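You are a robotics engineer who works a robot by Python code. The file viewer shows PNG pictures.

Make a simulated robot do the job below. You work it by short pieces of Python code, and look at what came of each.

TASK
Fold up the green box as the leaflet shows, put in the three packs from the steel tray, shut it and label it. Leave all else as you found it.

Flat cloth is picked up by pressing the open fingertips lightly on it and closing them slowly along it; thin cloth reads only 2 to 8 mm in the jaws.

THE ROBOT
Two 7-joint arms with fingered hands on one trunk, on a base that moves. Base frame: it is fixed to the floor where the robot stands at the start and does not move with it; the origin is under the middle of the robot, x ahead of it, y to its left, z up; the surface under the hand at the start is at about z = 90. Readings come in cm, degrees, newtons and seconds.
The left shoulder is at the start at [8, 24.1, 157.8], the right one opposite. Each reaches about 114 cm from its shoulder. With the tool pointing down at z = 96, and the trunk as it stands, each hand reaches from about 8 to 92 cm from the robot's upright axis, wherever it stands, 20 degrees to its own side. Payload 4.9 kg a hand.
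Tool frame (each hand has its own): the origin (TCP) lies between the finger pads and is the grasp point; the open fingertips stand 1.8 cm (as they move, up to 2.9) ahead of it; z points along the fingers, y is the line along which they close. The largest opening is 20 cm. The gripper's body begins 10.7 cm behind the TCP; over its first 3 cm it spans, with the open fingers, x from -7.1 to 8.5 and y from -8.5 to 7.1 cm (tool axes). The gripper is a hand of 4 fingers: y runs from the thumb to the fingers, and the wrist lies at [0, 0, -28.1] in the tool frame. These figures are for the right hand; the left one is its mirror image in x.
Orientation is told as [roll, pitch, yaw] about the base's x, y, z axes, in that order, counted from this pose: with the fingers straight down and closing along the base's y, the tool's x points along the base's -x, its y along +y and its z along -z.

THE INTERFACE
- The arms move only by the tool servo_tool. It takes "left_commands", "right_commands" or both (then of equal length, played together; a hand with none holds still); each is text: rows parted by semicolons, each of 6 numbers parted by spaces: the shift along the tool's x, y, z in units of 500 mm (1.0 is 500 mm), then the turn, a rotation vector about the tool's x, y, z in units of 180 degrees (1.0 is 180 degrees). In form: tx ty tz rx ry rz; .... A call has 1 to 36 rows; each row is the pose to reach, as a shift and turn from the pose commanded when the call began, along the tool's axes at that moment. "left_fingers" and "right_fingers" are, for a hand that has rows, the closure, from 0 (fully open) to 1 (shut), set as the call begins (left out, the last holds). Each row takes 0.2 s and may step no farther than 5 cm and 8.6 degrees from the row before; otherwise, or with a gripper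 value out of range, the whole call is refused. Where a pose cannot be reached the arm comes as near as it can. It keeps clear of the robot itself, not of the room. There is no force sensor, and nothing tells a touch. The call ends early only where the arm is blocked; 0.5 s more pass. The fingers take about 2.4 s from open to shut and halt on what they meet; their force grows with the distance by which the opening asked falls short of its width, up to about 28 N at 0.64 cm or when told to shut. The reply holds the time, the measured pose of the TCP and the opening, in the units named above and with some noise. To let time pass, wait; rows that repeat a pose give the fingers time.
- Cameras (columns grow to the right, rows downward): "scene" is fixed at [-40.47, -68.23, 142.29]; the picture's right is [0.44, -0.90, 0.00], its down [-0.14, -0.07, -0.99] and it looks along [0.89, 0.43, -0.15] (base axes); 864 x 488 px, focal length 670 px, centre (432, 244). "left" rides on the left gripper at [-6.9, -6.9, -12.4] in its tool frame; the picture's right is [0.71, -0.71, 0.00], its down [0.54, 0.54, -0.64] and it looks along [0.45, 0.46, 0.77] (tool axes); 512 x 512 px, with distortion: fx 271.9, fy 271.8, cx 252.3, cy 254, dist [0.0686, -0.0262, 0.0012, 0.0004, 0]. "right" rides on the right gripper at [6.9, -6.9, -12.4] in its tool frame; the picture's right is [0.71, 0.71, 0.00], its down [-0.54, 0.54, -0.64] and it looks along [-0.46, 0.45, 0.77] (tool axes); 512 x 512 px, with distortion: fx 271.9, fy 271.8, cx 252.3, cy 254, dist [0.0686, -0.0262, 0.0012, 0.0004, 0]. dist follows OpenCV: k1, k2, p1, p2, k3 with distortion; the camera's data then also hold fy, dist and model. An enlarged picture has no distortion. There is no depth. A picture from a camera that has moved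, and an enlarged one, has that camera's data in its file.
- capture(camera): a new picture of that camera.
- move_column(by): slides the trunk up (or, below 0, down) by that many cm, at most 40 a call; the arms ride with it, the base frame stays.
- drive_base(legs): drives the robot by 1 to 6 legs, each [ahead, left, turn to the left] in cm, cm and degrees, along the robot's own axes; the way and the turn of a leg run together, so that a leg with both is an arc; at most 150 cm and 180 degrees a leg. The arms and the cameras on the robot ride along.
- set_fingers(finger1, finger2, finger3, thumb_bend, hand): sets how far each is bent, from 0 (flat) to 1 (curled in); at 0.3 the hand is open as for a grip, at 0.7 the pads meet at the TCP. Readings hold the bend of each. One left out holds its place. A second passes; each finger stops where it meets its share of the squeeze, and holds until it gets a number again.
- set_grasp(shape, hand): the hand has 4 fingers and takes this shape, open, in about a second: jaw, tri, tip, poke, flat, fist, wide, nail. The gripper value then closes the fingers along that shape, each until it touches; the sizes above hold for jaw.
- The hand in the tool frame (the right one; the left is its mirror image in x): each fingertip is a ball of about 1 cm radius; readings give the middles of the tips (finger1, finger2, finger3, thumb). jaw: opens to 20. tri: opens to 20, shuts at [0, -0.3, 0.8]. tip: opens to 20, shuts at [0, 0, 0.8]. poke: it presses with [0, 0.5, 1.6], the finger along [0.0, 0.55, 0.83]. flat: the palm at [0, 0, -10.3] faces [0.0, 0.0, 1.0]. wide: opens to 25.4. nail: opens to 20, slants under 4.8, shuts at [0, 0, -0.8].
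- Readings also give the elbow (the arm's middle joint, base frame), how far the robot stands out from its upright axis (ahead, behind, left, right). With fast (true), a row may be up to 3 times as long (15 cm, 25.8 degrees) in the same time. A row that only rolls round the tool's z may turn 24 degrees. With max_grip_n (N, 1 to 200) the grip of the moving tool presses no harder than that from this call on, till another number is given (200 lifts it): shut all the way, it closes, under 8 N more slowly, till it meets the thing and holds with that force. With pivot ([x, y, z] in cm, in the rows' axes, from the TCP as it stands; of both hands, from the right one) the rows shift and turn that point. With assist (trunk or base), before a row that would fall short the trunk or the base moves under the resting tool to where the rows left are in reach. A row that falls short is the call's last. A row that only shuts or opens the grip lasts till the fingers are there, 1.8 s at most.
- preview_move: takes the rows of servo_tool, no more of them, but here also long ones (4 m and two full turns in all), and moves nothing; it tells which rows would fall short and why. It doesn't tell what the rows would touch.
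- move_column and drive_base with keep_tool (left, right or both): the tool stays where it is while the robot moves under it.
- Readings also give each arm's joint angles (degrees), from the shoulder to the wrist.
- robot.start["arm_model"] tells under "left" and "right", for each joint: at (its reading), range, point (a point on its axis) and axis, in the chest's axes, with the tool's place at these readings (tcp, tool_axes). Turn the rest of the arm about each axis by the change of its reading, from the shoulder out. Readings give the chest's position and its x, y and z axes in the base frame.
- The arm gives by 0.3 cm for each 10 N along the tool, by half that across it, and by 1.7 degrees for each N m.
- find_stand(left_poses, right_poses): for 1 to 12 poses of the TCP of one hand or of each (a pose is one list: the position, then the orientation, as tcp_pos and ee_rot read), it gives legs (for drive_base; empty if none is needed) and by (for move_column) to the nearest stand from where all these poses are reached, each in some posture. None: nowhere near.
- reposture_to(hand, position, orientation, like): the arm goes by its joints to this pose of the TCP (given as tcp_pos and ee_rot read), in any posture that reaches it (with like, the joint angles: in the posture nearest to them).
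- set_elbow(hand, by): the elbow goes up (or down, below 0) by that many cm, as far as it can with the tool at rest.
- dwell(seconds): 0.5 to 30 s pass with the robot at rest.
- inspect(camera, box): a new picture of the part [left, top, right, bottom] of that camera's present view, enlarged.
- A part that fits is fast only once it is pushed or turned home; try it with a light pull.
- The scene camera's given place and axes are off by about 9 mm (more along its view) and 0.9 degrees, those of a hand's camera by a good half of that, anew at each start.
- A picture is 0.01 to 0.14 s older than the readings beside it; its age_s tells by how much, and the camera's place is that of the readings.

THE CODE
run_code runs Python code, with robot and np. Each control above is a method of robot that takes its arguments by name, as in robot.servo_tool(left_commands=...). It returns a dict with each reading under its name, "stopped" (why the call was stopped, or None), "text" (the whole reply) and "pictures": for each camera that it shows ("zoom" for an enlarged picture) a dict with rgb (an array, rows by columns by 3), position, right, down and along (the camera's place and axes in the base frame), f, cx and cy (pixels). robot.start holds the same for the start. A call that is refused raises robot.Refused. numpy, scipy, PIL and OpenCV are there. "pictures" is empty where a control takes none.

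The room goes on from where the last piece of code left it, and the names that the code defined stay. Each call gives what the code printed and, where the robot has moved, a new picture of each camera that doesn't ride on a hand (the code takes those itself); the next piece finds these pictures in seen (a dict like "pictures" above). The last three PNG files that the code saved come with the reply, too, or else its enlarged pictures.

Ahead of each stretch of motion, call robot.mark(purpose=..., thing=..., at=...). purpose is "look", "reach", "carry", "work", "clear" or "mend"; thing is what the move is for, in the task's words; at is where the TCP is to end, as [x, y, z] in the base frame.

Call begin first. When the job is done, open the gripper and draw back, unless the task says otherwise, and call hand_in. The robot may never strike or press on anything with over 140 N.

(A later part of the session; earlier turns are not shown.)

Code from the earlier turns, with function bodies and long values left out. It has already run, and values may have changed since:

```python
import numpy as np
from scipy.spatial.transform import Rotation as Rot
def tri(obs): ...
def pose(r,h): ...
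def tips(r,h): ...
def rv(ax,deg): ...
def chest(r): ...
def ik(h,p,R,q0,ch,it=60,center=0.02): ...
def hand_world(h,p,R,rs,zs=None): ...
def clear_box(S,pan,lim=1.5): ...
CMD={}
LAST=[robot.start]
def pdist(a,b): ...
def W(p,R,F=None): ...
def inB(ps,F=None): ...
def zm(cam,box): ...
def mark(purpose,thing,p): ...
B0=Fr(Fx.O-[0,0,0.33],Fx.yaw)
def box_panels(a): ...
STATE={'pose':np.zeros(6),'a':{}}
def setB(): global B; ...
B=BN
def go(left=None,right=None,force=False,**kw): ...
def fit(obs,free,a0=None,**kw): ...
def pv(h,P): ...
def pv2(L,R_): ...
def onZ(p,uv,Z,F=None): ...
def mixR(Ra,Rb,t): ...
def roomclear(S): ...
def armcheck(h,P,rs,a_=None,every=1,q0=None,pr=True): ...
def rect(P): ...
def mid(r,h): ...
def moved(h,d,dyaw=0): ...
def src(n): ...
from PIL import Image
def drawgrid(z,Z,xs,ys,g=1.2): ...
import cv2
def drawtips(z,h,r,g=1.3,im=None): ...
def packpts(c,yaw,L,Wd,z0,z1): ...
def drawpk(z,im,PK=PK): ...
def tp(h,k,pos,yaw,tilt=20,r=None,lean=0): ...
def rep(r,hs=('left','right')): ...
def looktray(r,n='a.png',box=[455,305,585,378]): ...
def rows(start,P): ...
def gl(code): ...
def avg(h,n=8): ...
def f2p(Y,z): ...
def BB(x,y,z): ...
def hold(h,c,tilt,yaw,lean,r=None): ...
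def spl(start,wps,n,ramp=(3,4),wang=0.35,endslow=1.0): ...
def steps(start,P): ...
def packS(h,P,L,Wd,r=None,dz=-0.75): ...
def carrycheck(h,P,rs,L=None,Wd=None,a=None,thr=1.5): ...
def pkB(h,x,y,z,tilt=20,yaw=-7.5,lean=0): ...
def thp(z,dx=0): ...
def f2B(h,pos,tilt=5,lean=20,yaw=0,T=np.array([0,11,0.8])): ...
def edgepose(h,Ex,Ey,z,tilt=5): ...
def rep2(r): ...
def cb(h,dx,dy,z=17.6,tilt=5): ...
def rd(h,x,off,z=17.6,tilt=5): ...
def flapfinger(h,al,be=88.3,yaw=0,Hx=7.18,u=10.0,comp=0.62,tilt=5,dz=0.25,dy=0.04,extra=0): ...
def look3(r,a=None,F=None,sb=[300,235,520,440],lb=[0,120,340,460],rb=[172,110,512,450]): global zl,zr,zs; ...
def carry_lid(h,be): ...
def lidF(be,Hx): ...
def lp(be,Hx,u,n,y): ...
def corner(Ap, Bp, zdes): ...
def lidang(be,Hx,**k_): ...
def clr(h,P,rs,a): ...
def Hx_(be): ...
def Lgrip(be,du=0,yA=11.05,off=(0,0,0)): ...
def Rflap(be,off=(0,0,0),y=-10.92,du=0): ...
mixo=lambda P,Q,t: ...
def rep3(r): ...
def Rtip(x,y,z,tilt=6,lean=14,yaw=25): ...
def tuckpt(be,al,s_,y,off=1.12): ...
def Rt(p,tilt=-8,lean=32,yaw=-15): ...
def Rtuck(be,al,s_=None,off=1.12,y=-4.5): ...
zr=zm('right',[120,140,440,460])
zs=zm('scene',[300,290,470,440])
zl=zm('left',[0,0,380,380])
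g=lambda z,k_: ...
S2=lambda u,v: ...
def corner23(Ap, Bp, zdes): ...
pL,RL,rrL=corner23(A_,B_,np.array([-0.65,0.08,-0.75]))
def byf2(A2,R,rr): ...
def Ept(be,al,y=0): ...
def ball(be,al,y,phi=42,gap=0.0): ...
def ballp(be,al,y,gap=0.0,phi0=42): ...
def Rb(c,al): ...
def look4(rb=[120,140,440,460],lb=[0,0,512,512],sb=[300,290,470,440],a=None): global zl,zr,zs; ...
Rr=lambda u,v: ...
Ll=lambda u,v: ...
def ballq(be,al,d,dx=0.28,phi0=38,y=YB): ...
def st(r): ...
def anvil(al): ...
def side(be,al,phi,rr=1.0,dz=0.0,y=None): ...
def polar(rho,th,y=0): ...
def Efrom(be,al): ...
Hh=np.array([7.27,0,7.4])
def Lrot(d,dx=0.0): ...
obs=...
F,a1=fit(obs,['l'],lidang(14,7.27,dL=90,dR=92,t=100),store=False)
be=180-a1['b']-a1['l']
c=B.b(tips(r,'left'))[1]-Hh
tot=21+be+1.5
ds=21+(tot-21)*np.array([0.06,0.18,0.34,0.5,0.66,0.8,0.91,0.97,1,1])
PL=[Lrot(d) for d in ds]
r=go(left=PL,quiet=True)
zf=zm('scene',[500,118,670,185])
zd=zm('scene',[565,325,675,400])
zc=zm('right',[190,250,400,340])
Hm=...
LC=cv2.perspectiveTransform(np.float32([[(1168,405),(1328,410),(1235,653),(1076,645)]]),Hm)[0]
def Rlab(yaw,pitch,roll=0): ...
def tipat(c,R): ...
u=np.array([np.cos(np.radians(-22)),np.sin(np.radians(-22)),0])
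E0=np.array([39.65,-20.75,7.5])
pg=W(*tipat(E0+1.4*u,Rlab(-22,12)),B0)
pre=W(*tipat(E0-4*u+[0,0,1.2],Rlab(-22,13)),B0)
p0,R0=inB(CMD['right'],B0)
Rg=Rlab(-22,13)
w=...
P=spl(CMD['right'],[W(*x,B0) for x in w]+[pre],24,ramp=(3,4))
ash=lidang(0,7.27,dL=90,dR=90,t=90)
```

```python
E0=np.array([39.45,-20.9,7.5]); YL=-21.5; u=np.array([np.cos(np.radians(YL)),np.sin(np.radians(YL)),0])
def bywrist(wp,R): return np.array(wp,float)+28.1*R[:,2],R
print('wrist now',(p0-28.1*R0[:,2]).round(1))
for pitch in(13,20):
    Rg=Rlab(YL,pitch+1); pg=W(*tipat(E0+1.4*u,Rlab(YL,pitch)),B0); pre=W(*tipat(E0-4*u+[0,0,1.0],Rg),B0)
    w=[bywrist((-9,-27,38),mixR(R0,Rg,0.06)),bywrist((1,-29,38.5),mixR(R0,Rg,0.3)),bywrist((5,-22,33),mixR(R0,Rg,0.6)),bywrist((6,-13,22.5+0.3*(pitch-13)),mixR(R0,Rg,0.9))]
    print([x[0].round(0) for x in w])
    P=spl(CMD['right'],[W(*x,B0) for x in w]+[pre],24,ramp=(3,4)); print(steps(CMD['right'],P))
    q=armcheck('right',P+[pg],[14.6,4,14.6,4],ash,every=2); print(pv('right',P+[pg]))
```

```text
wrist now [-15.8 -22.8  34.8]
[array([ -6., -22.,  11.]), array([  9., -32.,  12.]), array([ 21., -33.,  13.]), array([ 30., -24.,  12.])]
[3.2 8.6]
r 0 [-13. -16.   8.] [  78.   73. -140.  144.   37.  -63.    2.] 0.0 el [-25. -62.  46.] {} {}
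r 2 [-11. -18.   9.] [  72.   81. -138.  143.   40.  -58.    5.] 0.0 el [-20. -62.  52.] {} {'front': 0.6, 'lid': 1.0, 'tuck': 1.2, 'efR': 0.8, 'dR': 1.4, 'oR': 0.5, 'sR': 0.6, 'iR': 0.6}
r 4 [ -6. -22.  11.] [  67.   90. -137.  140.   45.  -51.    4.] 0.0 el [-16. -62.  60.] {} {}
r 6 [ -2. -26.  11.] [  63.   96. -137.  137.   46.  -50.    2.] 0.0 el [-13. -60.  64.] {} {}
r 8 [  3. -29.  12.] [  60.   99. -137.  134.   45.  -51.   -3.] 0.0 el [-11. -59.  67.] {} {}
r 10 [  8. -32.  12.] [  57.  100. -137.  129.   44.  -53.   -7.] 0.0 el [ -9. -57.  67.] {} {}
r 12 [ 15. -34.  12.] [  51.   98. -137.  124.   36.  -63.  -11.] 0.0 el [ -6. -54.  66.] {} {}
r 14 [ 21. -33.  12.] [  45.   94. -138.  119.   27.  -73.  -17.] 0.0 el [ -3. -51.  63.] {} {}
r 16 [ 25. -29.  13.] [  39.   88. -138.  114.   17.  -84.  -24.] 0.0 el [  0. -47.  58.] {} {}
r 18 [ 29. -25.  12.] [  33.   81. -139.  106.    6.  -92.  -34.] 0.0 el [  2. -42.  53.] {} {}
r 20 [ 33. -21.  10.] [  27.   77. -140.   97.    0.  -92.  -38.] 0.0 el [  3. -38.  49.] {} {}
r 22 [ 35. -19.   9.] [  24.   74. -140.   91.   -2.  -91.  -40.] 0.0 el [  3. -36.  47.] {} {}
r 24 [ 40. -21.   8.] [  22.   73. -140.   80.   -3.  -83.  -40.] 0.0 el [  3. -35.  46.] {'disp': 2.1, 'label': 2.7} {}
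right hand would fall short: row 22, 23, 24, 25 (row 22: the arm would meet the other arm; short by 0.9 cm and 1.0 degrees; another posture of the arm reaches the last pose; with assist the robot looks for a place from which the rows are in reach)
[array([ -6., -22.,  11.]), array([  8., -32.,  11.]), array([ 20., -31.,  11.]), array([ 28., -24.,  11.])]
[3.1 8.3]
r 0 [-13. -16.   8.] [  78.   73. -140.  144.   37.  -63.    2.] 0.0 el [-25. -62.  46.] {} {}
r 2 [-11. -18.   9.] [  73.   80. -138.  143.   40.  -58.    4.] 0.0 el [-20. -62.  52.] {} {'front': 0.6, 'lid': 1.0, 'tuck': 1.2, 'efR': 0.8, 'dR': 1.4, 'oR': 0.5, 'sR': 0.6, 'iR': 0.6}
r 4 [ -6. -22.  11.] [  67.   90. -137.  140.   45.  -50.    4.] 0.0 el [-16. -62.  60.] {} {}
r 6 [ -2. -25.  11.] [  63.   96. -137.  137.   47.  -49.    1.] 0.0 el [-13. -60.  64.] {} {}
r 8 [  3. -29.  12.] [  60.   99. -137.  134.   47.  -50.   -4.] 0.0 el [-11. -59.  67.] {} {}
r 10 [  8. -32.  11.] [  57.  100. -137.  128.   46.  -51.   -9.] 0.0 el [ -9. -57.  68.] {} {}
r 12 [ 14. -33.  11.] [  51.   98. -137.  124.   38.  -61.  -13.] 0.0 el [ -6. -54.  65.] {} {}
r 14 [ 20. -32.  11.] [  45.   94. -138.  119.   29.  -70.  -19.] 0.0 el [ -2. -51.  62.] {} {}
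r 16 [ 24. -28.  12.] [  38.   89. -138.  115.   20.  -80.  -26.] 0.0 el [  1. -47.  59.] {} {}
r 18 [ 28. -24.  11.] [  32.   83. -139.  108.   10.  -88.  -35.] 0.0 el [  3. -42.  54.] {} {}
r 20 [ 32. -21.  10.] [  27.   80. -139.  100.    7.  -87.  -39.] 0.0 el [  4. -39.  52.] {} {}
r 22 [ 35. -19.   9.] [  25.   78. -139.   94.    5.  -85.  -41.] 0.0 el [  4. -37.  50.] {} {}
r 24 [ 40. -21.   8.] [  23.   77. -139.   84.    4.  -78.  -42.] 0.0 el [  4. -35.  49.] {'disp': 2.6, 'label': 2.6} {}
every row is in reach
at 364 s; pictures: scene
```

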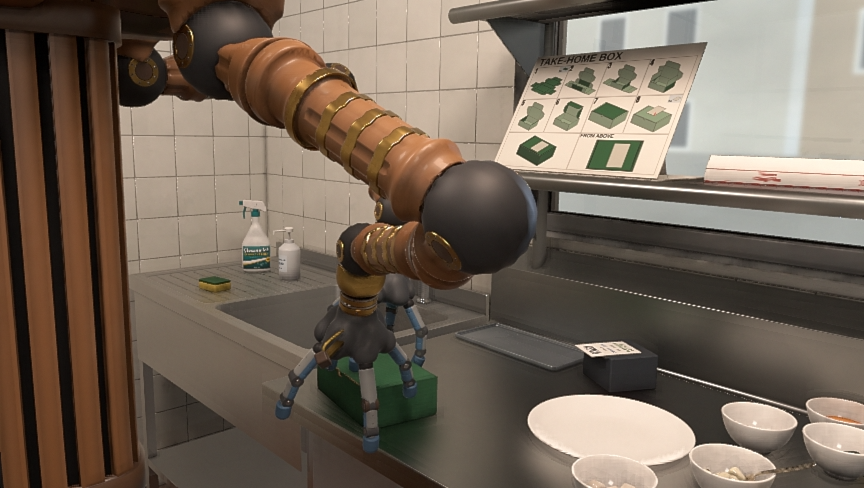

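```python
STATE['pose']=np.array([-1.42,-3.52,0,-4.8,0,0]); setB()
RL0=np.c_[[.7071,-.7071,0],[-.7071,-.7071,0],[0,0,-1.]]
RP=3.6
def Lpress(xb,tilt,z,y=-1.96):
    R=rv([0,1,0],tilt)@RL0; mid=R@np.array([RP/2,-RP/2,0.8]); return W(np.array([xb,y,z])-mid,R,B)
print(np.round(B.b(Lpress(4,20,9)[0]+np.array([[-RP,0,.8],[0,RP,.8],[RP,0,.8],[0,-RP,.8]])@Lpress(4,20,9)[1].T),2))
def Rplace(x,z,pitch,y=-1.96,yaw=0): return W(*tipat((x,y,z),Rlab(yaw,pitch)),B)
def eul(R):
    R_=R@np.array([[-1,0,0],[0,1,0],[0,0,-1.]]).T; return Rot.from_matrix(R_).as_euler('xyz',degrees=True)
print(eul(CMD['right'][1]).round(1),r['right_ee_rot'],eul(CMD['left'][1]).round(1),r['left_ee_rot'])
pl_=lambda p_:[*map(float,p_[0]),*map(float,eul(p_[1]))]
fs_=robot.find_stand(left_poses=[pl_(Lpress(4,20,9)),pl_(Lpress(0,0,9))],right_poses=[pl_(Rplace(-4.4,10.3,16)),pl_(Rplace(-10,11,16))]); print(fs_['text'][:400])
bx,by,bh=r['robot x, y, heading']
def moved(p_,ahead,left,turn,dz=0):
    # the pose as the robot would see it from its present stand
    Rb_=rv([0,0,1],bh); c=np.array([bx,by,0]); c2=c+Rb_@np.array([ahead,left,0]); Q=rv([0,0,1],-turn)
    return c+Q@(p_[0]-c2)-np.array([0,0,dz]),Q@p_[1]
ch=chest(r); ql=np.array(r['left_joint angles'])
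for mv in[(-22,0,0),(-25,-8,0),(-22,-8,-10),(-25,0,-15),(-20,-10,0)]:
    print(mv)
    for nm,h,p_,q_ in(('Lp','left',Lpress(4,20,9),ql),('Lp2','left',Lpress(0,0,9),ql),('Rp','right',Rplace(-4.4,10.3,16),q),('Rback','right',Rplace(-10,11,16),q)):
        pm=moved(p_,*mv); o=ik(h,*pm,q_,ch,it=150,center=0.0); J=o[3]; print('  ',nm,o[0].round(0),round(o[1],1),'wrist to axis',np.hypot(*(J[5][:2]-[bx,by])).round(0),'elbow',np.hypot(*(J[3][:2]-[bx,by])).round(0))
```

```text
[[-0.78  0.59 10.74]
 [-0.78 -4.51 10.74]
 [ 4.   -4.51  9.  ]
 [ 4.    0.59  9.  ]]
[ 16.   -0.5 -38.9] [16.1, -0.2, -38.7] [  0.6  -9.1 101.3] [0.8, -9.3, 101.4]
legs: [[0.0, 7.5, 0.0]]
by: 0.0
(-22, 0, 0)
   Lp [  -3.   84. -120.   54.  119.  -76.  -91.] 0.0 wrist to axis 77.0 elbow 55.0
   Lp2 [   5.   92. -126.   87.   95.  -54.  -60.] 0.0 wrist to axis 63.0 elbow 58.0
   Rp [  25.   65. -141.  113.  -21. -106.  -54.] 0.0 wrist to axis 33.0 elbow 59.0
   Rback [  31.   58. -141.  118.  -30. -110.  -62.] 0.0 wrist to axis 28.0 elbow 57.0
(-25, -8, 0)
   Lp [   4.   84. -122.   55.  119.  -76.  -97.] 0.0 wrist to axis 79.0 elbow 57.0
   Lp2 [  13.   93. -127.   89.   94.  -53.  -66.] 0.0 wrist to axis 65.0 elbow 60.0
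   Rp [   6.   71. -139.  105.   -2. -107.  -42.] 0.0 wrist to axis 36.0 elbow 56.0
   Rback [   6.   68. -138.  110.   -5. -114.  -44.] 0.0 wrist to axis 30.0 elbow 54.0
(-22, -8, -10)
   Lp [  20.   89. -125.   75.  118.  -68.  -87.] 0.0 wrist to axis 76.0 elbow 62.0
   Lp2 [  26.   95. -129.  102.   87.  -51.  -55.] 0.0 wrist to axis 62.0 elbow 64.0
   Rp [  -5.   72. -138.  103.   -1. -105.  -42.] 0.0 wrist to axis 33.0 elbow 52.0
   Rback [  -5.   68. -137.  108.   -4. -113.  -44.] 0.0 wrist to axis 27.0 elbow 51.0
(-25, 0, -15)
   Lp [  17.   87. -124.   66.  120.  -70.  -87.] 0.0 wrist to axis 80.0 elbow 61.0
   Lp2 [  23.   94. -128.   95.   92.  -52.  -55.] 0.0 wrist to axis 66.0 elbow 63.0
   Rp [   3.   73. -139.  104.  -10.  -97.  -46.] 0.0 wrist to axis 36.0 elbow 55.0
   Rback [   4.   69. -139.  110.  -13. -104.  -49.] 0.0 wrist to axis 31.0 elbow 54.0
(-20, -10, 0)
   Lp [  10.   88. -124.   71.  117.  -71.  -89.] 0.0 wrist to axis 74.0 elbow 59.0
   Lp2 [  16.   94. -128.   99.   88.  -52.  -58.] 0.0 wrist to axis 60.0 elbow 61.0
   Rp [   3.   69. -138.  107.   -2. -113.  -42.] 0.0 wrist to axis 31.0 elbow 54.0
   Rback [  17.   51. -131.  111.  -27. -115.  -65.] 0.0 wrist to axis 26.0 elbow 51.0
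at 364 s; pictures: scene
```

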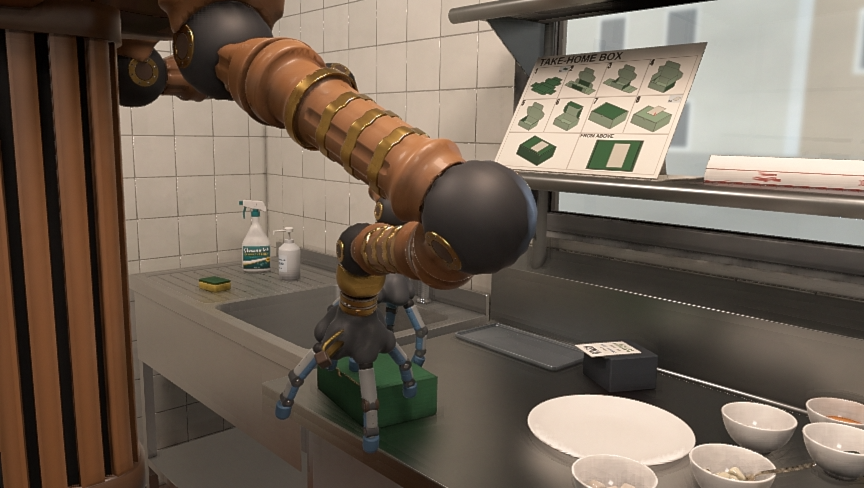

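```python
mark('reach','label',pre[0])
r=robot.set_grasp(shape='tip',hand='right'); LAST[0]=r
print(r['stopped'],r['right_fingertips'],r['right_bend'],r['right_gripper_width'],np.round(B.b(tips(r,'right')),1).tolist())
print(pdist(CMD['right'],pose(r,'right')),pdist(CMD['left'],pose(r,'left')))
ft=np.array(r['right_fingertips']); RO=abs(ft[0][0]); ZO=ft[0][2]
PITCH=15; Rg=Rlab(YL,PITCH+1); pre=W(*tipat(E0-4.5*u+[0,0,1.3],Rg),B0); pg=W(*tipat(E0+1.4*u,Rlab(YL,PITCH)),B0)
p0,R0=inB(CMD['right'],B0)
w=[bywrist((-13,-28,37.5),mixR(R0,Rg,0.02)),bywrist((0,-31,39),mixR(R0,Rg,0.26)),bywrist((5,-23,34),mixR(R0,Rg,0.58)),bywrist((6,-13.5,24),mixR(R0,Rg,0.88))]
PR=spl(CMD['right'],[W(*x,B0) for x in w]+[pre],28,ramp=(3,4)); print(steps(CMD['right'],PR))
pl,Rl=inB(CMD['left'],B); print(pl.round(1))
LW=W(np.array([0.5,13,18.5]),rv([0,1,0],14)@RL0,B)
PL1=spl(CMD['left'],[W(pl+[0.25,0,2.0],Rl,B)],4,ramp=(1,1)); PL2=spl(PL1[-1],[W(pl+[0.2,1.5,5.0],Rl,B),LW],10,ramp=(2,3))
PLall=PL1+PL2
for i in range(0,28,2):
    rr=max(4,11-4.2*0.2*i); S=hand_world('right',*PR[i],[RO,rr,RO,rr]); SL=hand_world('left',*PLall[min(i,13)],rrL)
    wr=PR[i][0]-28.1*PR[i][1][:,2]; S=np.vstack([S,np.r_[wr,4.8]])
    T=B0.b(PR[i][0]+np.array([[RO,0,ZO],[0,rr,.8],[-RO,0,ZO]])@PR[i][1].T)
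    print(i,T.round(0).tolist(),clear_box(np.c_[B.b(S[:,:3]),S[:,3]],box_panels(ash)),roomclear(np.c_[B0.b(S[:,:3]),S[:,3]]),'L',(np.linalg.norm(S[:,None,:3]-SL[None,:,:3],axis=2)-S[:,None,3]-SL[None,:,3]).min().round(1),'zmin',(B0.b(S[:,:3])[:,2]-S[:,3]).min().round(1))
print(pv2(PLall,PR+[pg]))
```

```text
None [[14.36, 0.01, -1.25], [0.08, 11.0, 0.82], [-14.24, 0.04, -1.04], [-0.04, -10.93, 0.79]] [0.0, 0.3, 0.0, 0.3] 19.96 [[-25.7, -11.3, 8.9], [-10.2, -2.0, 10.0], [2.7, -14.7, 8.8], [-12.6, -22.9, 4.0]]
(np.float64(0.07921883104451218), np.float64(0.35892049889017436)) (np.float64(0.1455628033230903), np.float64(0.4920157622006799))
[2.8 7.3]
[2.2 5.6 9.3]
0 [[-28.0, -13.0, 9.0], [-12.0, -5.0, 10.0], [0.0, -19.0, 9.0]] {} {} L 3.3 zmin 3.1
2 [[-27.0, -16.0, 10.0], [-11.0, -9.0, 11.0], [2.0, -22.0, 11.0]] {} {} L 4.9 zmin 4.9
4 [[-24.0, -21.0, 11.0], [-9.0, -15.0, 12.0], [4.0, -25.0, 13.0]] {} {} L 7.8 zmin 7.1
6 [[-21.0, -25.0, 11.0], [-6.0, -20.0, 12.0], [8.0, -28.0, 14.0]] {} {} L 11.9 zmin 8.0
8 [[-17.0, -29.0, 11.0], [-2.0, -25.0, 11.0], [12.0, -30.0, 15.0]] {} {} L 17.8 zmin 7.5
10 [[-12.0, -32.0, 10.0], [3.0, -28.0, 11.0], [16.0, -31.0, 16.0]] {} {} L 21.9 zmin 6.9
12 [[-6.0, -35.0, 10.0], [7.0, -29.0, 11.0], [21.0, -31.0, 17.0]] {} {} L 24.5 zmin 6.4
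14 [[-0.0, -38.0, 9.0], [13.0, -31.0, 10.0], [26.0, -29.0, 17.0]] {} {} L 24.8 zmin 6.0
16 [[6.0, -40.0, 9.0], [17.0, -31.0, 10.0], [29.0, -26.0, 18.0]] {} {} L 23.2 zmin 6.3
18 [[11.0, -40.0, 10.0], [22.0, -29.0, 9.0], [32.0, -22.0, 17.0]] {} {} L 18.4 zmin 7.1
20 [[17.0, -39.0, 10.0], [25.0, -26.0, 9.0], [34.0, -16.0, 16.0]] {} {} L 12.9 zmin 7.6
22 [[22.0, -36.0, 11.0], [29.0, -23.0, 8.0], [35.0, -11.0, 14.0]] {} {} L 8.6 zmin 5.3
24 [[26.0, -34.0, 10.0], [32.0, -21.0, 6.0], [37.0, -7.0, 11.0]] {} {} L 6.3 zmin 3.1
26 [[28.0, -32.0, 9.0], [34.0, -19.0, 5.0], [38.0, -6.0, 10.0]] {} {} L 5.7 zmin 1.8
every row is in reach
at 365 s; pictures: scene
```

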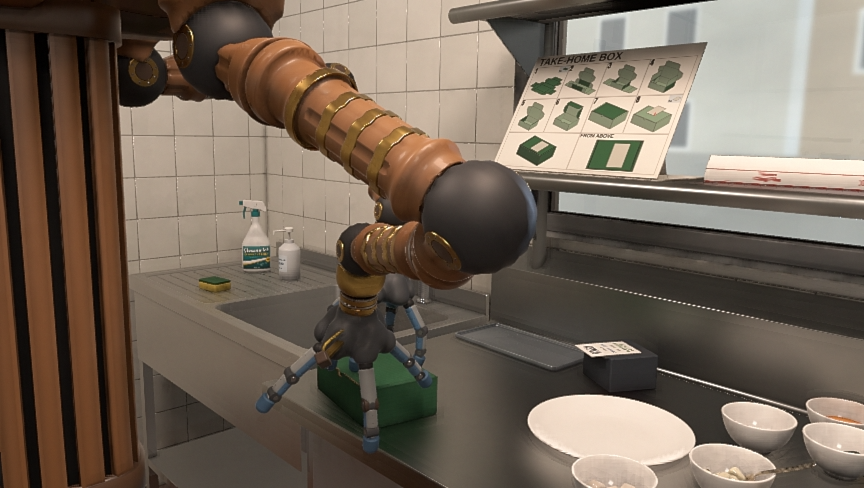

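```python
for pt in(12,15,18,21):
    print(pt,[(rr,(lambda S:(B0.b(S[:,:3])[:,2]-S[:,3]).min().round(1))(hand_world('right',*W(*tipat(E0+1.4*u,Rlab(YL,pt)),B0),[RO,rr,RO,rr]))) for rr in(1,2.5,3,4)])
mark('clear','lid of the green box',PL1[-1][0])
r=go(left=PL1,quiet=True); print(r['stopped'],r['clock']); st(r); look4()
zc=zm('right',[190,250,400,340]); Image.fromarray(g(zc,2.2)).resize((1024,1024),Image.LANCZOS).save('c.png')
```

```text
12 [(1, np.float64(2.1)), (2.5, np.float64(0.7)), (3, np.float64(0.4)), (4, np.float64(-0.3))]
15 [(1, np.float64(2.4)), (2.5, np.float64(1.1)), (3, np.float64(0.7)), (4, np.float64(0.1))]
18 [(1, np.float64(2.7)), (2.5, np.float64(1.4)), (3, np.float64(1.1)), (4, np.float64(0.5))]
21 [(1, np.float64(3.1)), (2.5, np.float64(1.8)), (3, np.float64(1.4)), (4, np.float64(0.9))]
None 366.4
left [[-3.87, 11.96, 11.92], [-4.16, -0.93, 10.39], [8.73, -1.22, 8.89], [9.15, 11.74, 10.36]] [ 0.1  -0.27 -0.11] (array([-7.2, 18.1,  5.2]), array([-0.17,  0.03, -0.2 ]))
right [[-25.86, -11.36, 8.9], [-10.21, -1.99, 10.01], [3.03, -14.81, 8.99], [-12.6, -22.93, 3.96]] [ 0.06  0.01 -0.04] (array([-4.1, -0.2,  1.3]), array([-0.08, -0.17, -0.12]))
at 366 s; pictures: scene, b.png, a.png, c.png
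```

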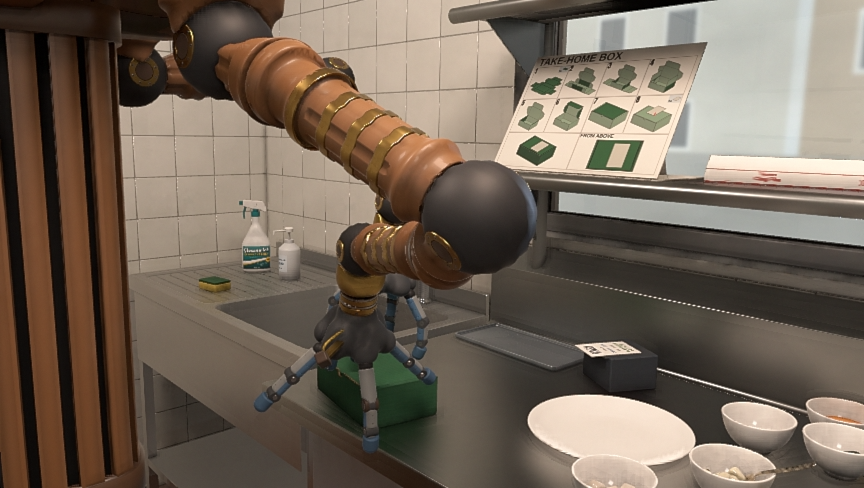

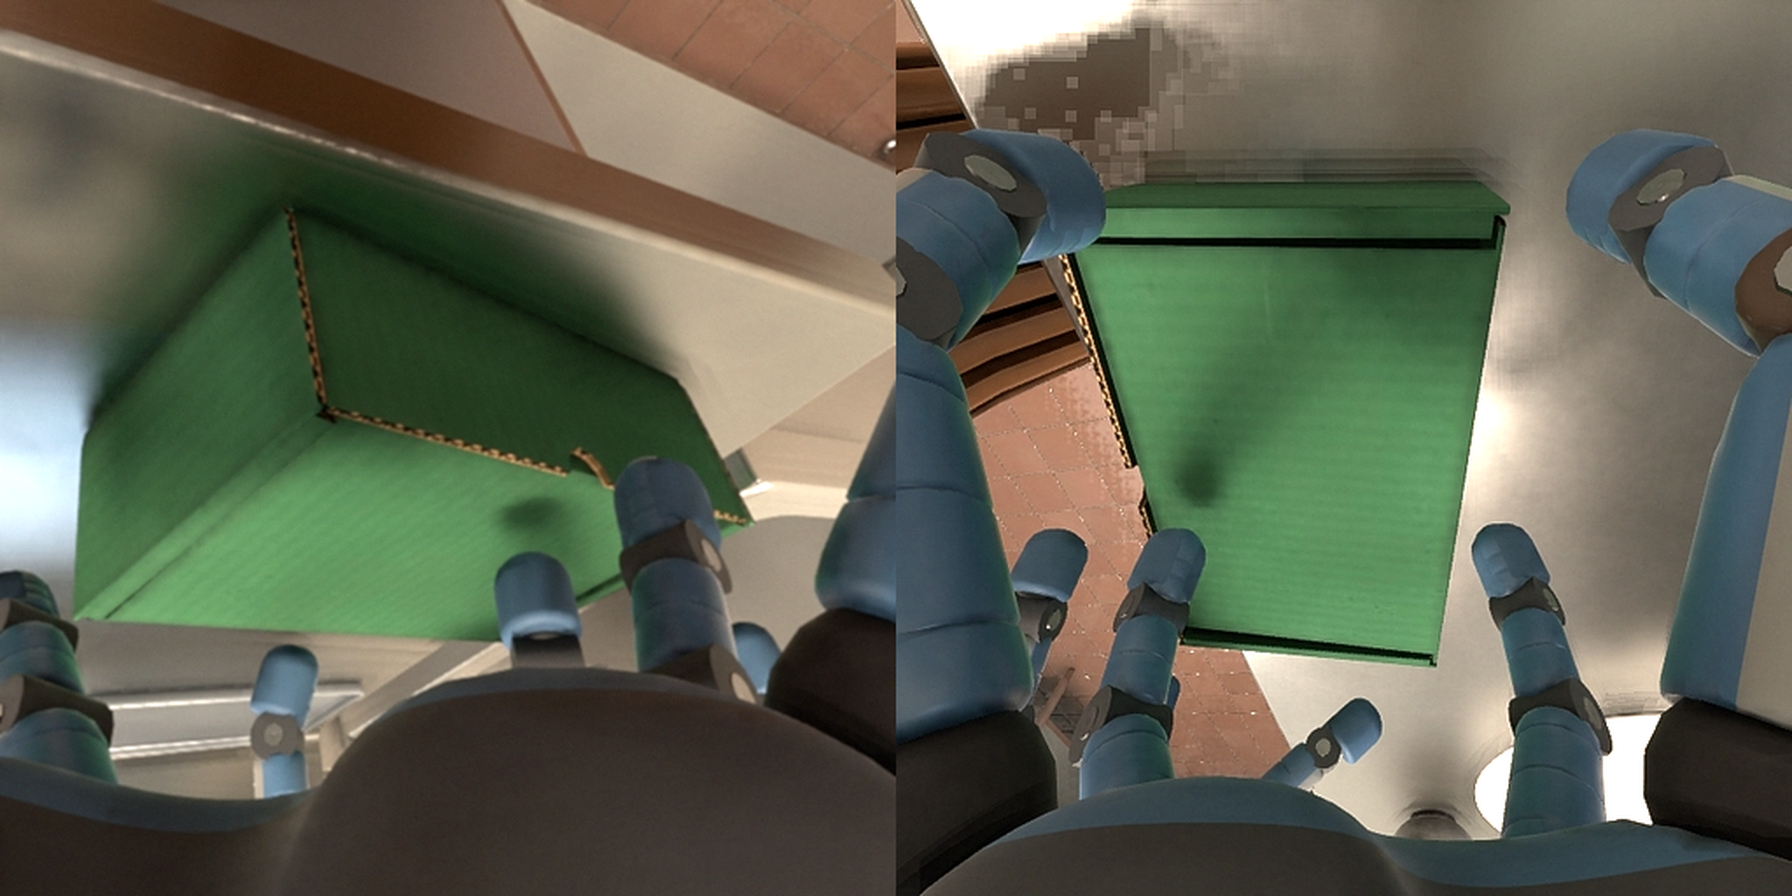

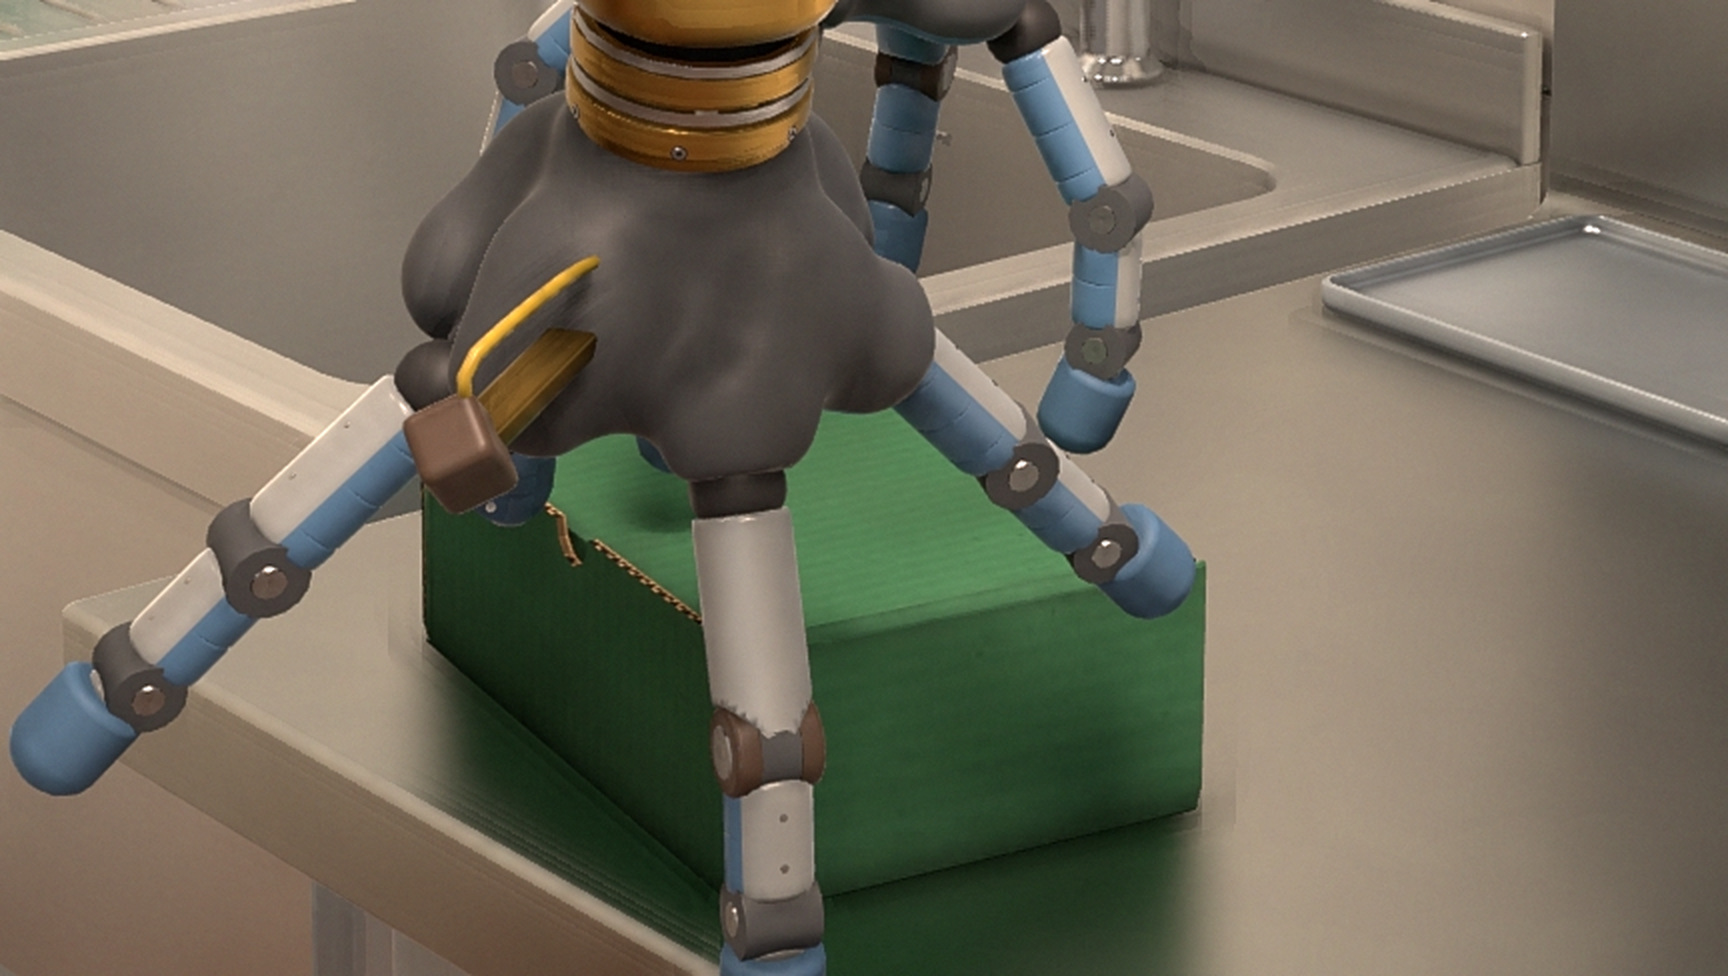

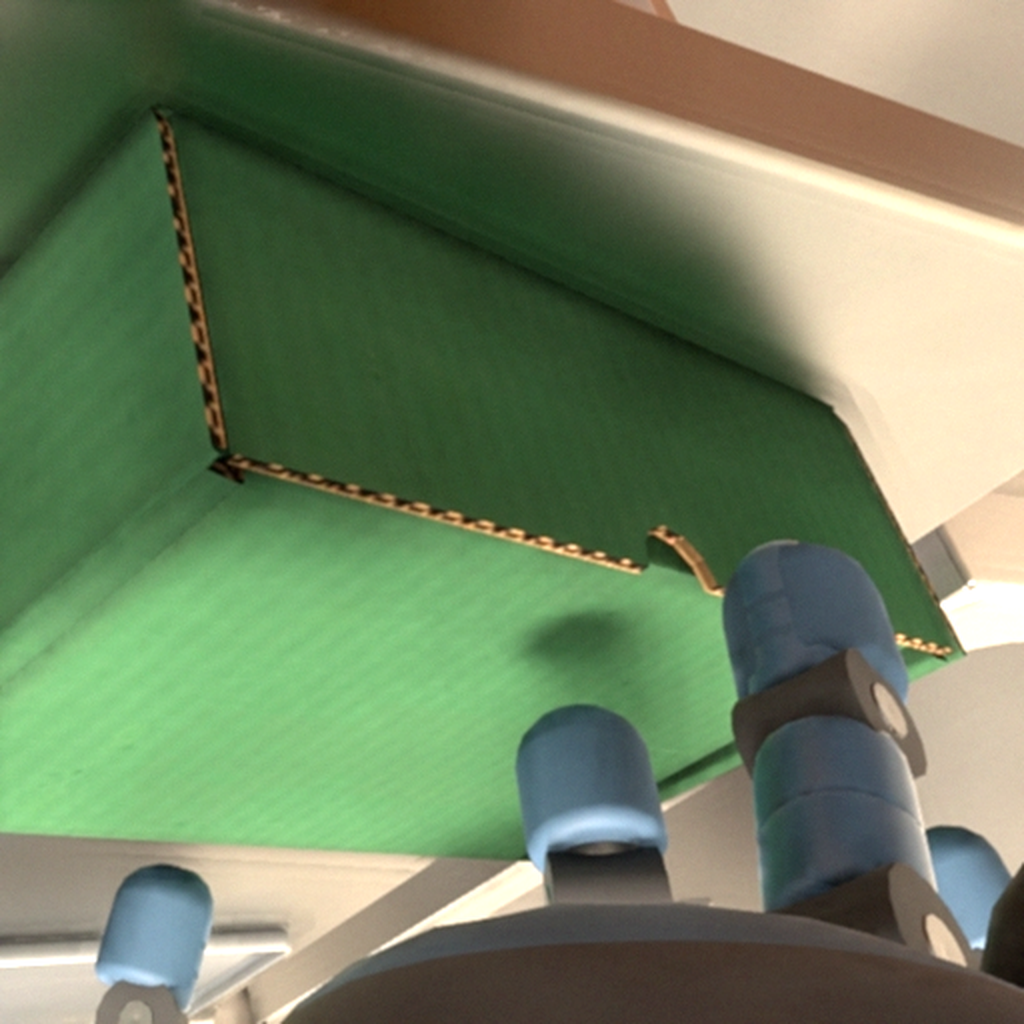

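```python
PITCH=18; RG=2.6; Rg=Rlab(YL,PITCH); pre=W(*tipat(E0-4.0*u+[0,0,1.4],Rg),B0); pg=W(*tipat(E0+1.4*u,Rg),B0)
w=[bywrist((-13,-28,37.5),mixR(R0,Rg,0.02)),bywrist((0,-31,39.3),mixR(R0,Rg,0.26)),bywrist((5,-23,34.7),mixR(R0,Rg,0.58)),bywrist((6.3,-13.7,25),mixR(R0,Rg,0.88))]
PR=spl(CMD['right'],[W(*x,B0) for x in w]+[pre],27,ramp=(3,4)); print(steps(CMD['right'],PR))
LW=W(np.array([0.5,14,18.5]),rv([0,1,0],14)@RL0,B); pl,Rl=inB(CMD['left'],B)
PL2=spl(CMD['left'],[W(pl+[0.0,1.5,2.8],Rl,B),LW],10,ramp=(2,3))
for i in list(range(0,27,2))+[27]:
    p_=(PR+[pg])[i]; rr=max(RG,11-4.2*0.2*i); S=hand_world('right',*p_,[RO,rr,RO,rr]); SL=hand_world('left',*PL2[min(i,9)],rrL)
    wr=p_[0]-28.1*p_[1][:,2]; S=np.vstack([S,np.r_[wr,4.8]])
    print(i,clear_box(np.c_[B.b(S[:,:3]),S[:,3]],box_panels(ash)),roomclear(np.c_[B0.b(S[:,:3]),S[:,3]]),'L',(np.linalg.norm(S[:,None,:3]-SL[None,:,:3],axis=2)-S[:,None,3]-SL[None,:,3]).min().round(1),'zmin',(B0.b(S[:,:3])[:,2]-S[:,3]).min().round(1))
print(pv2(PL2,PR+[pg]))
mark('reach','label',pre[0])
r=go(left=PL2+[PL2[-1]]*(len(PR)-len(PL2)),right=PR,rf=1-2*(RG-1)/20,quiet=True); print(r['stopped'],r['clock'],r['right_joint angles'],r['right_fingertips'],B0.b(np.array(r['right_elbow'])).round(0))
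print(np.round(B0.b(tips(r,'right')),2))
zr=zm('right',[100,100,412,412]); zl=zm('left',[0,0,512,512]); zd=zm('scene',[500,290,680,410])
Image.fromarray(np.hstack([g(zr,1.2),g(zl,1.4)])).resize((1792,896),Image.LANCZOS).save('b.png'); Image.fromarray(g(zd,1.5)).resize((1728,976),Image.LANCZOS).save('a.png')
```

```text
[2.8 7.6]
0 {} {} L 3.7 zmin 3.1
2 {} {} L 6.6 zmin 4.9
4 {} {} L 11.8 zmin 7.2
6 {} {} L 18.0 zmin 8.1
8 {} {} L 23.6 zmin 7.6
10 {} {} L 26.0 zmin 7.1
12 {} {} L 26.3 zmin 6.6
14 {} {} L 25.3 zmin 6.5
16 {} {} L 22.8 zmin 7.0
18 {} {} L 17.4 zmin 7.9
20 {} {} L 12.0 zmin 7.7
22 {} {} L 8.3 zmin 5.4
24 {} {} L 7.1 zmin 3.6
26 {} {} L 6.8 zmin 2.7
27 {} {'disp': 1.8, 'label': 1.3} L 10.8 zmin 1.3
every row is in reach
None 372.7 [32.1, 69.0, -131.1, 92.9, -8.1, -87.6, -52.2] [[14.5, -0.04, -1.26], [-0.01, 2.55, 0.84], [-14.6, 0.0, -1.24], [0.01, -2.64, 0.8]] [  0. -40.  44.]
[[ 28.5  -32.07   9.68]
 [ 34.98 -19.04   6.53]
 [ 39.31  -5.06   9.58]
 [ 36.46 -19.65  11.47]]
at 373 s; pictures: scene, b.png, a.png
```

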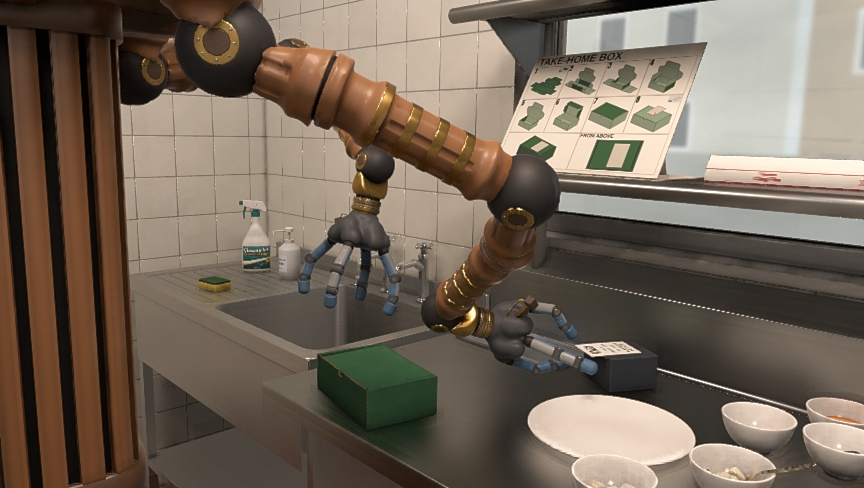

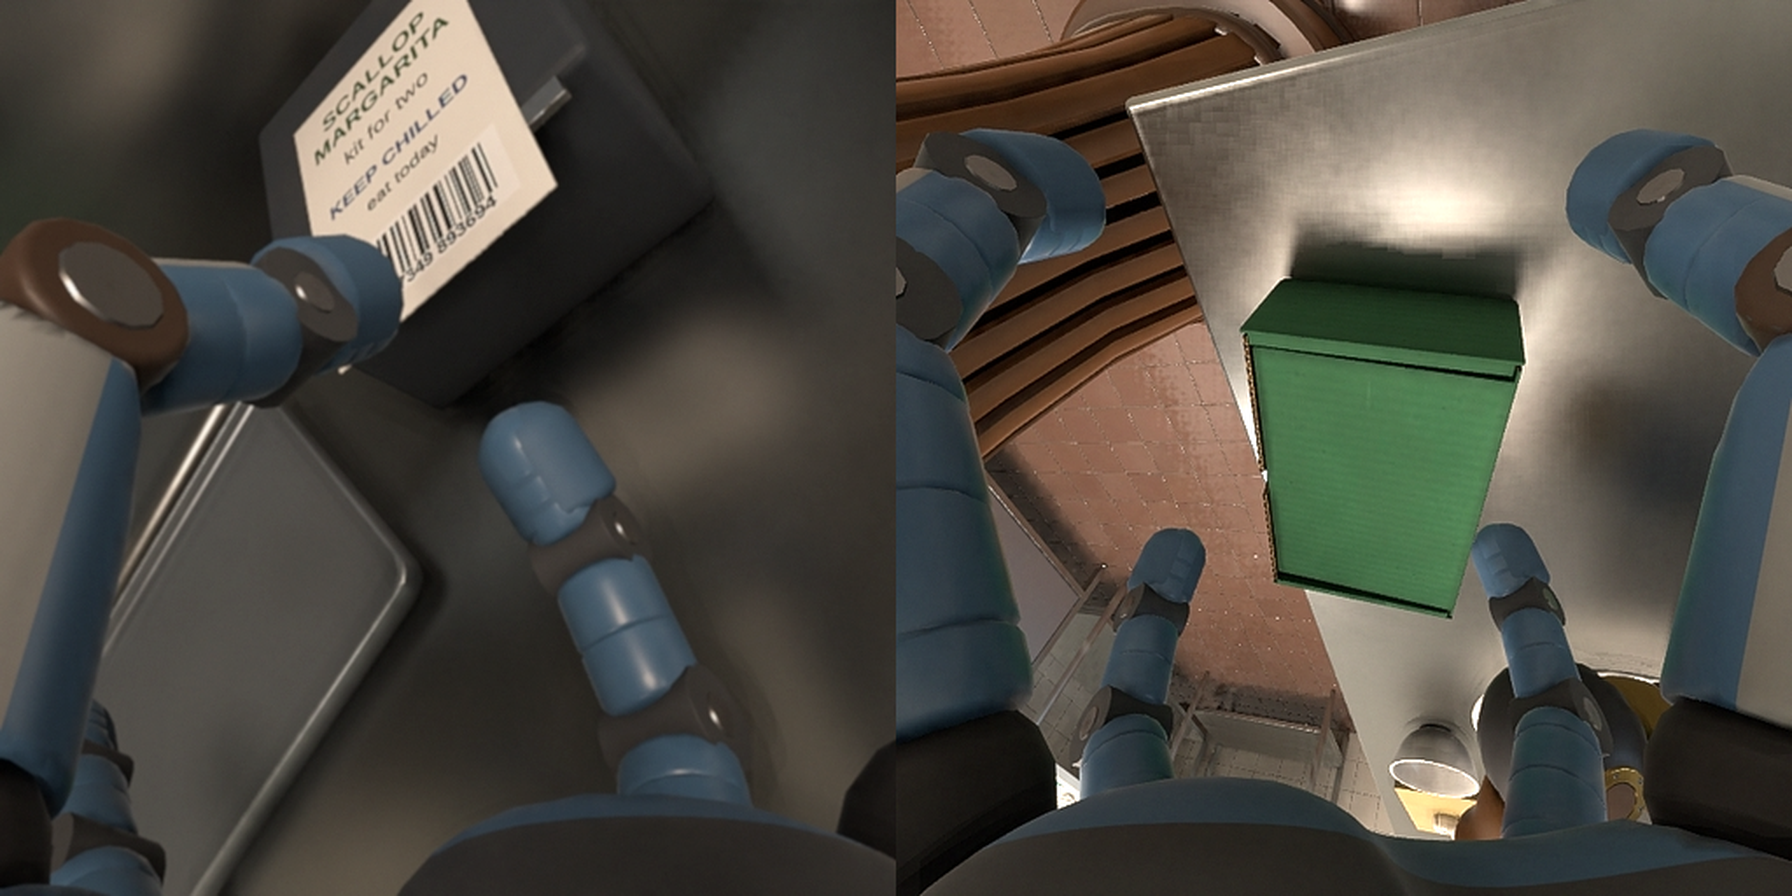

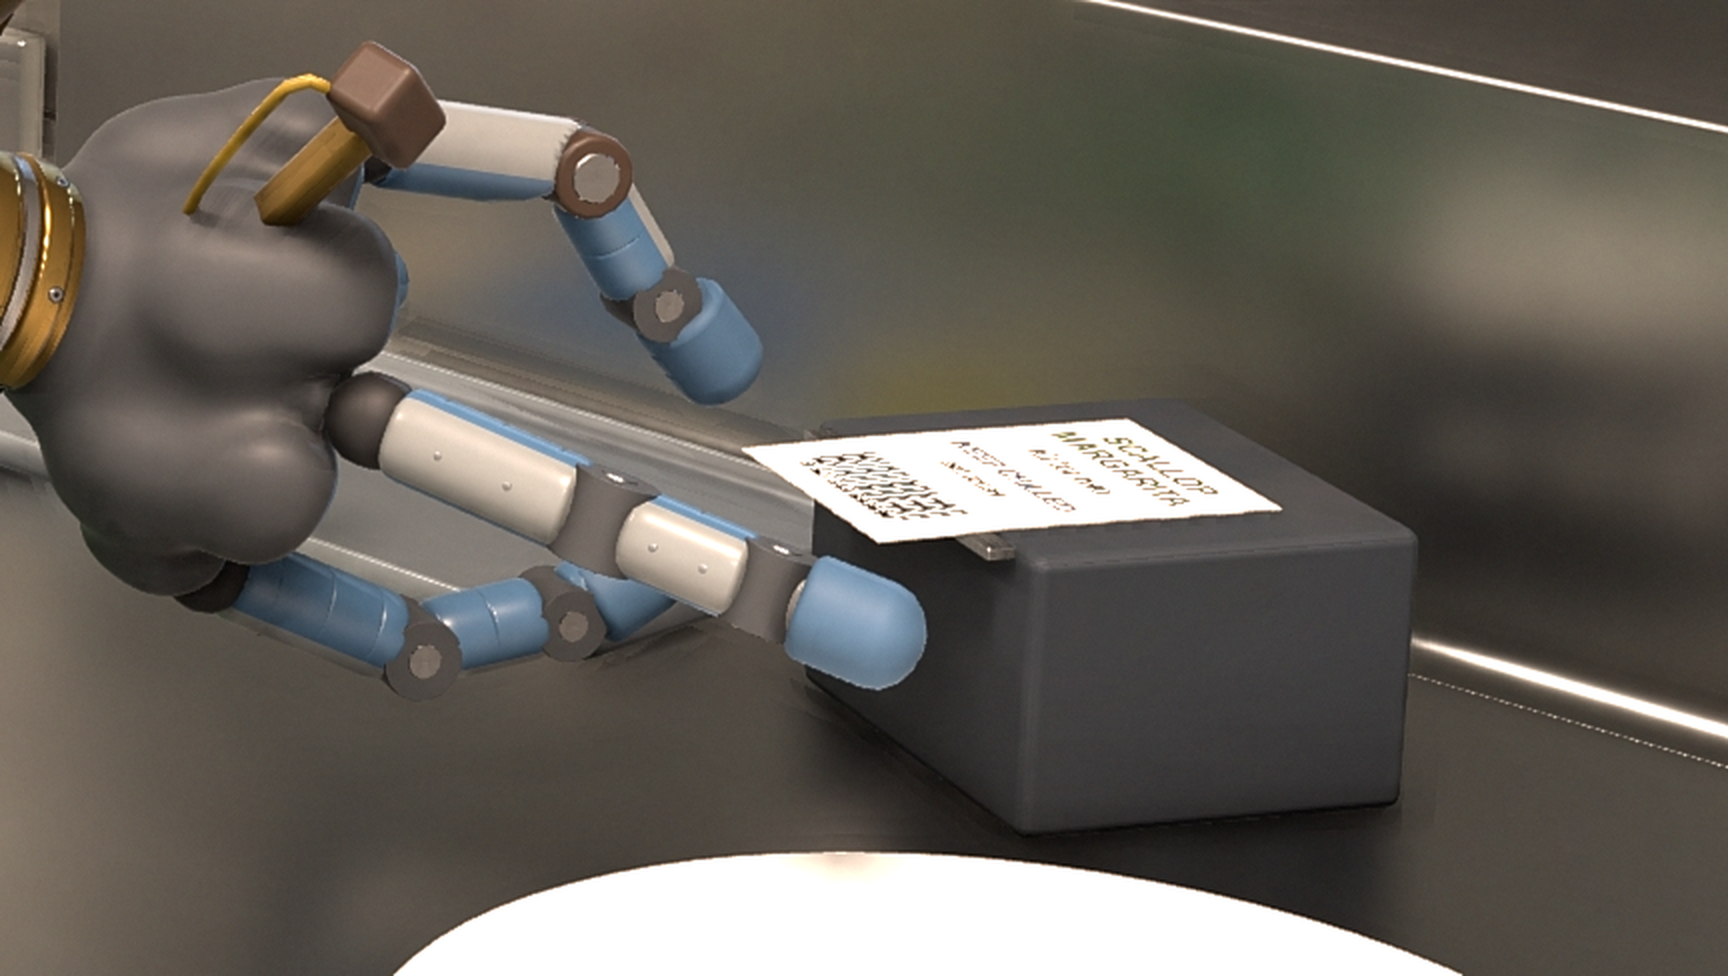

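```python
z2=zm('right',[180,50,340,260]); Image.fromarray(g(z2,1.3)).resize((1024,1024),Image.LANCZOS).save('c.png')
for nm,a_,b_ in(('NR',(557,186),(877,541)),('NL',(342,374),(741,449)),('FL',(294,132),(1131,420))):
    t=tri([(zr,*Rr(*a_)),(zd,*S2(*b_))]); print(nm,B0.b(t[0] if isinstance(t,tuple) else t).round(2),t[1:] if isinstance(t,tuple) else '',onZ(zr,Rr(*a_),7.5,B0).round(2),onZ(zd,S2(*b_),7.5,B0).round(2))
print('disp bottom',onZ(zr,Rr(712,193),0,B0).round(2),onZ(zr,Rr(445,407),0,B0).round(2))
Image.fromarray(drawtips(zd,'right',r,1.5)).resize((1728,976),Image.LANCZOS).save('a.png')
```

```text
NR [ 38.24 -24.25   7.46] ([0.08, 0.08],) [ 38.32 -24.28   7.5 ] [ 37.98 -24.41   7.5 ]
NL [ 41.11 -17.25   7.47] ([0.06, 0.06],) [ 41.16 -17.27   7.5 ] [ 40.89 -17.39   7.5 ]
FL [ 51.8  -21.64   7.56] ([0.09, 0.09],) [ 52.16 -21.64   7.5 ] [ 51.7  -21.67   7.5 ]
disp bottom [ 41.09 -27.64   0.  ] [ 45.23 -16.77   0.  ]
at 373 s; pictures: c.png, a.png
```

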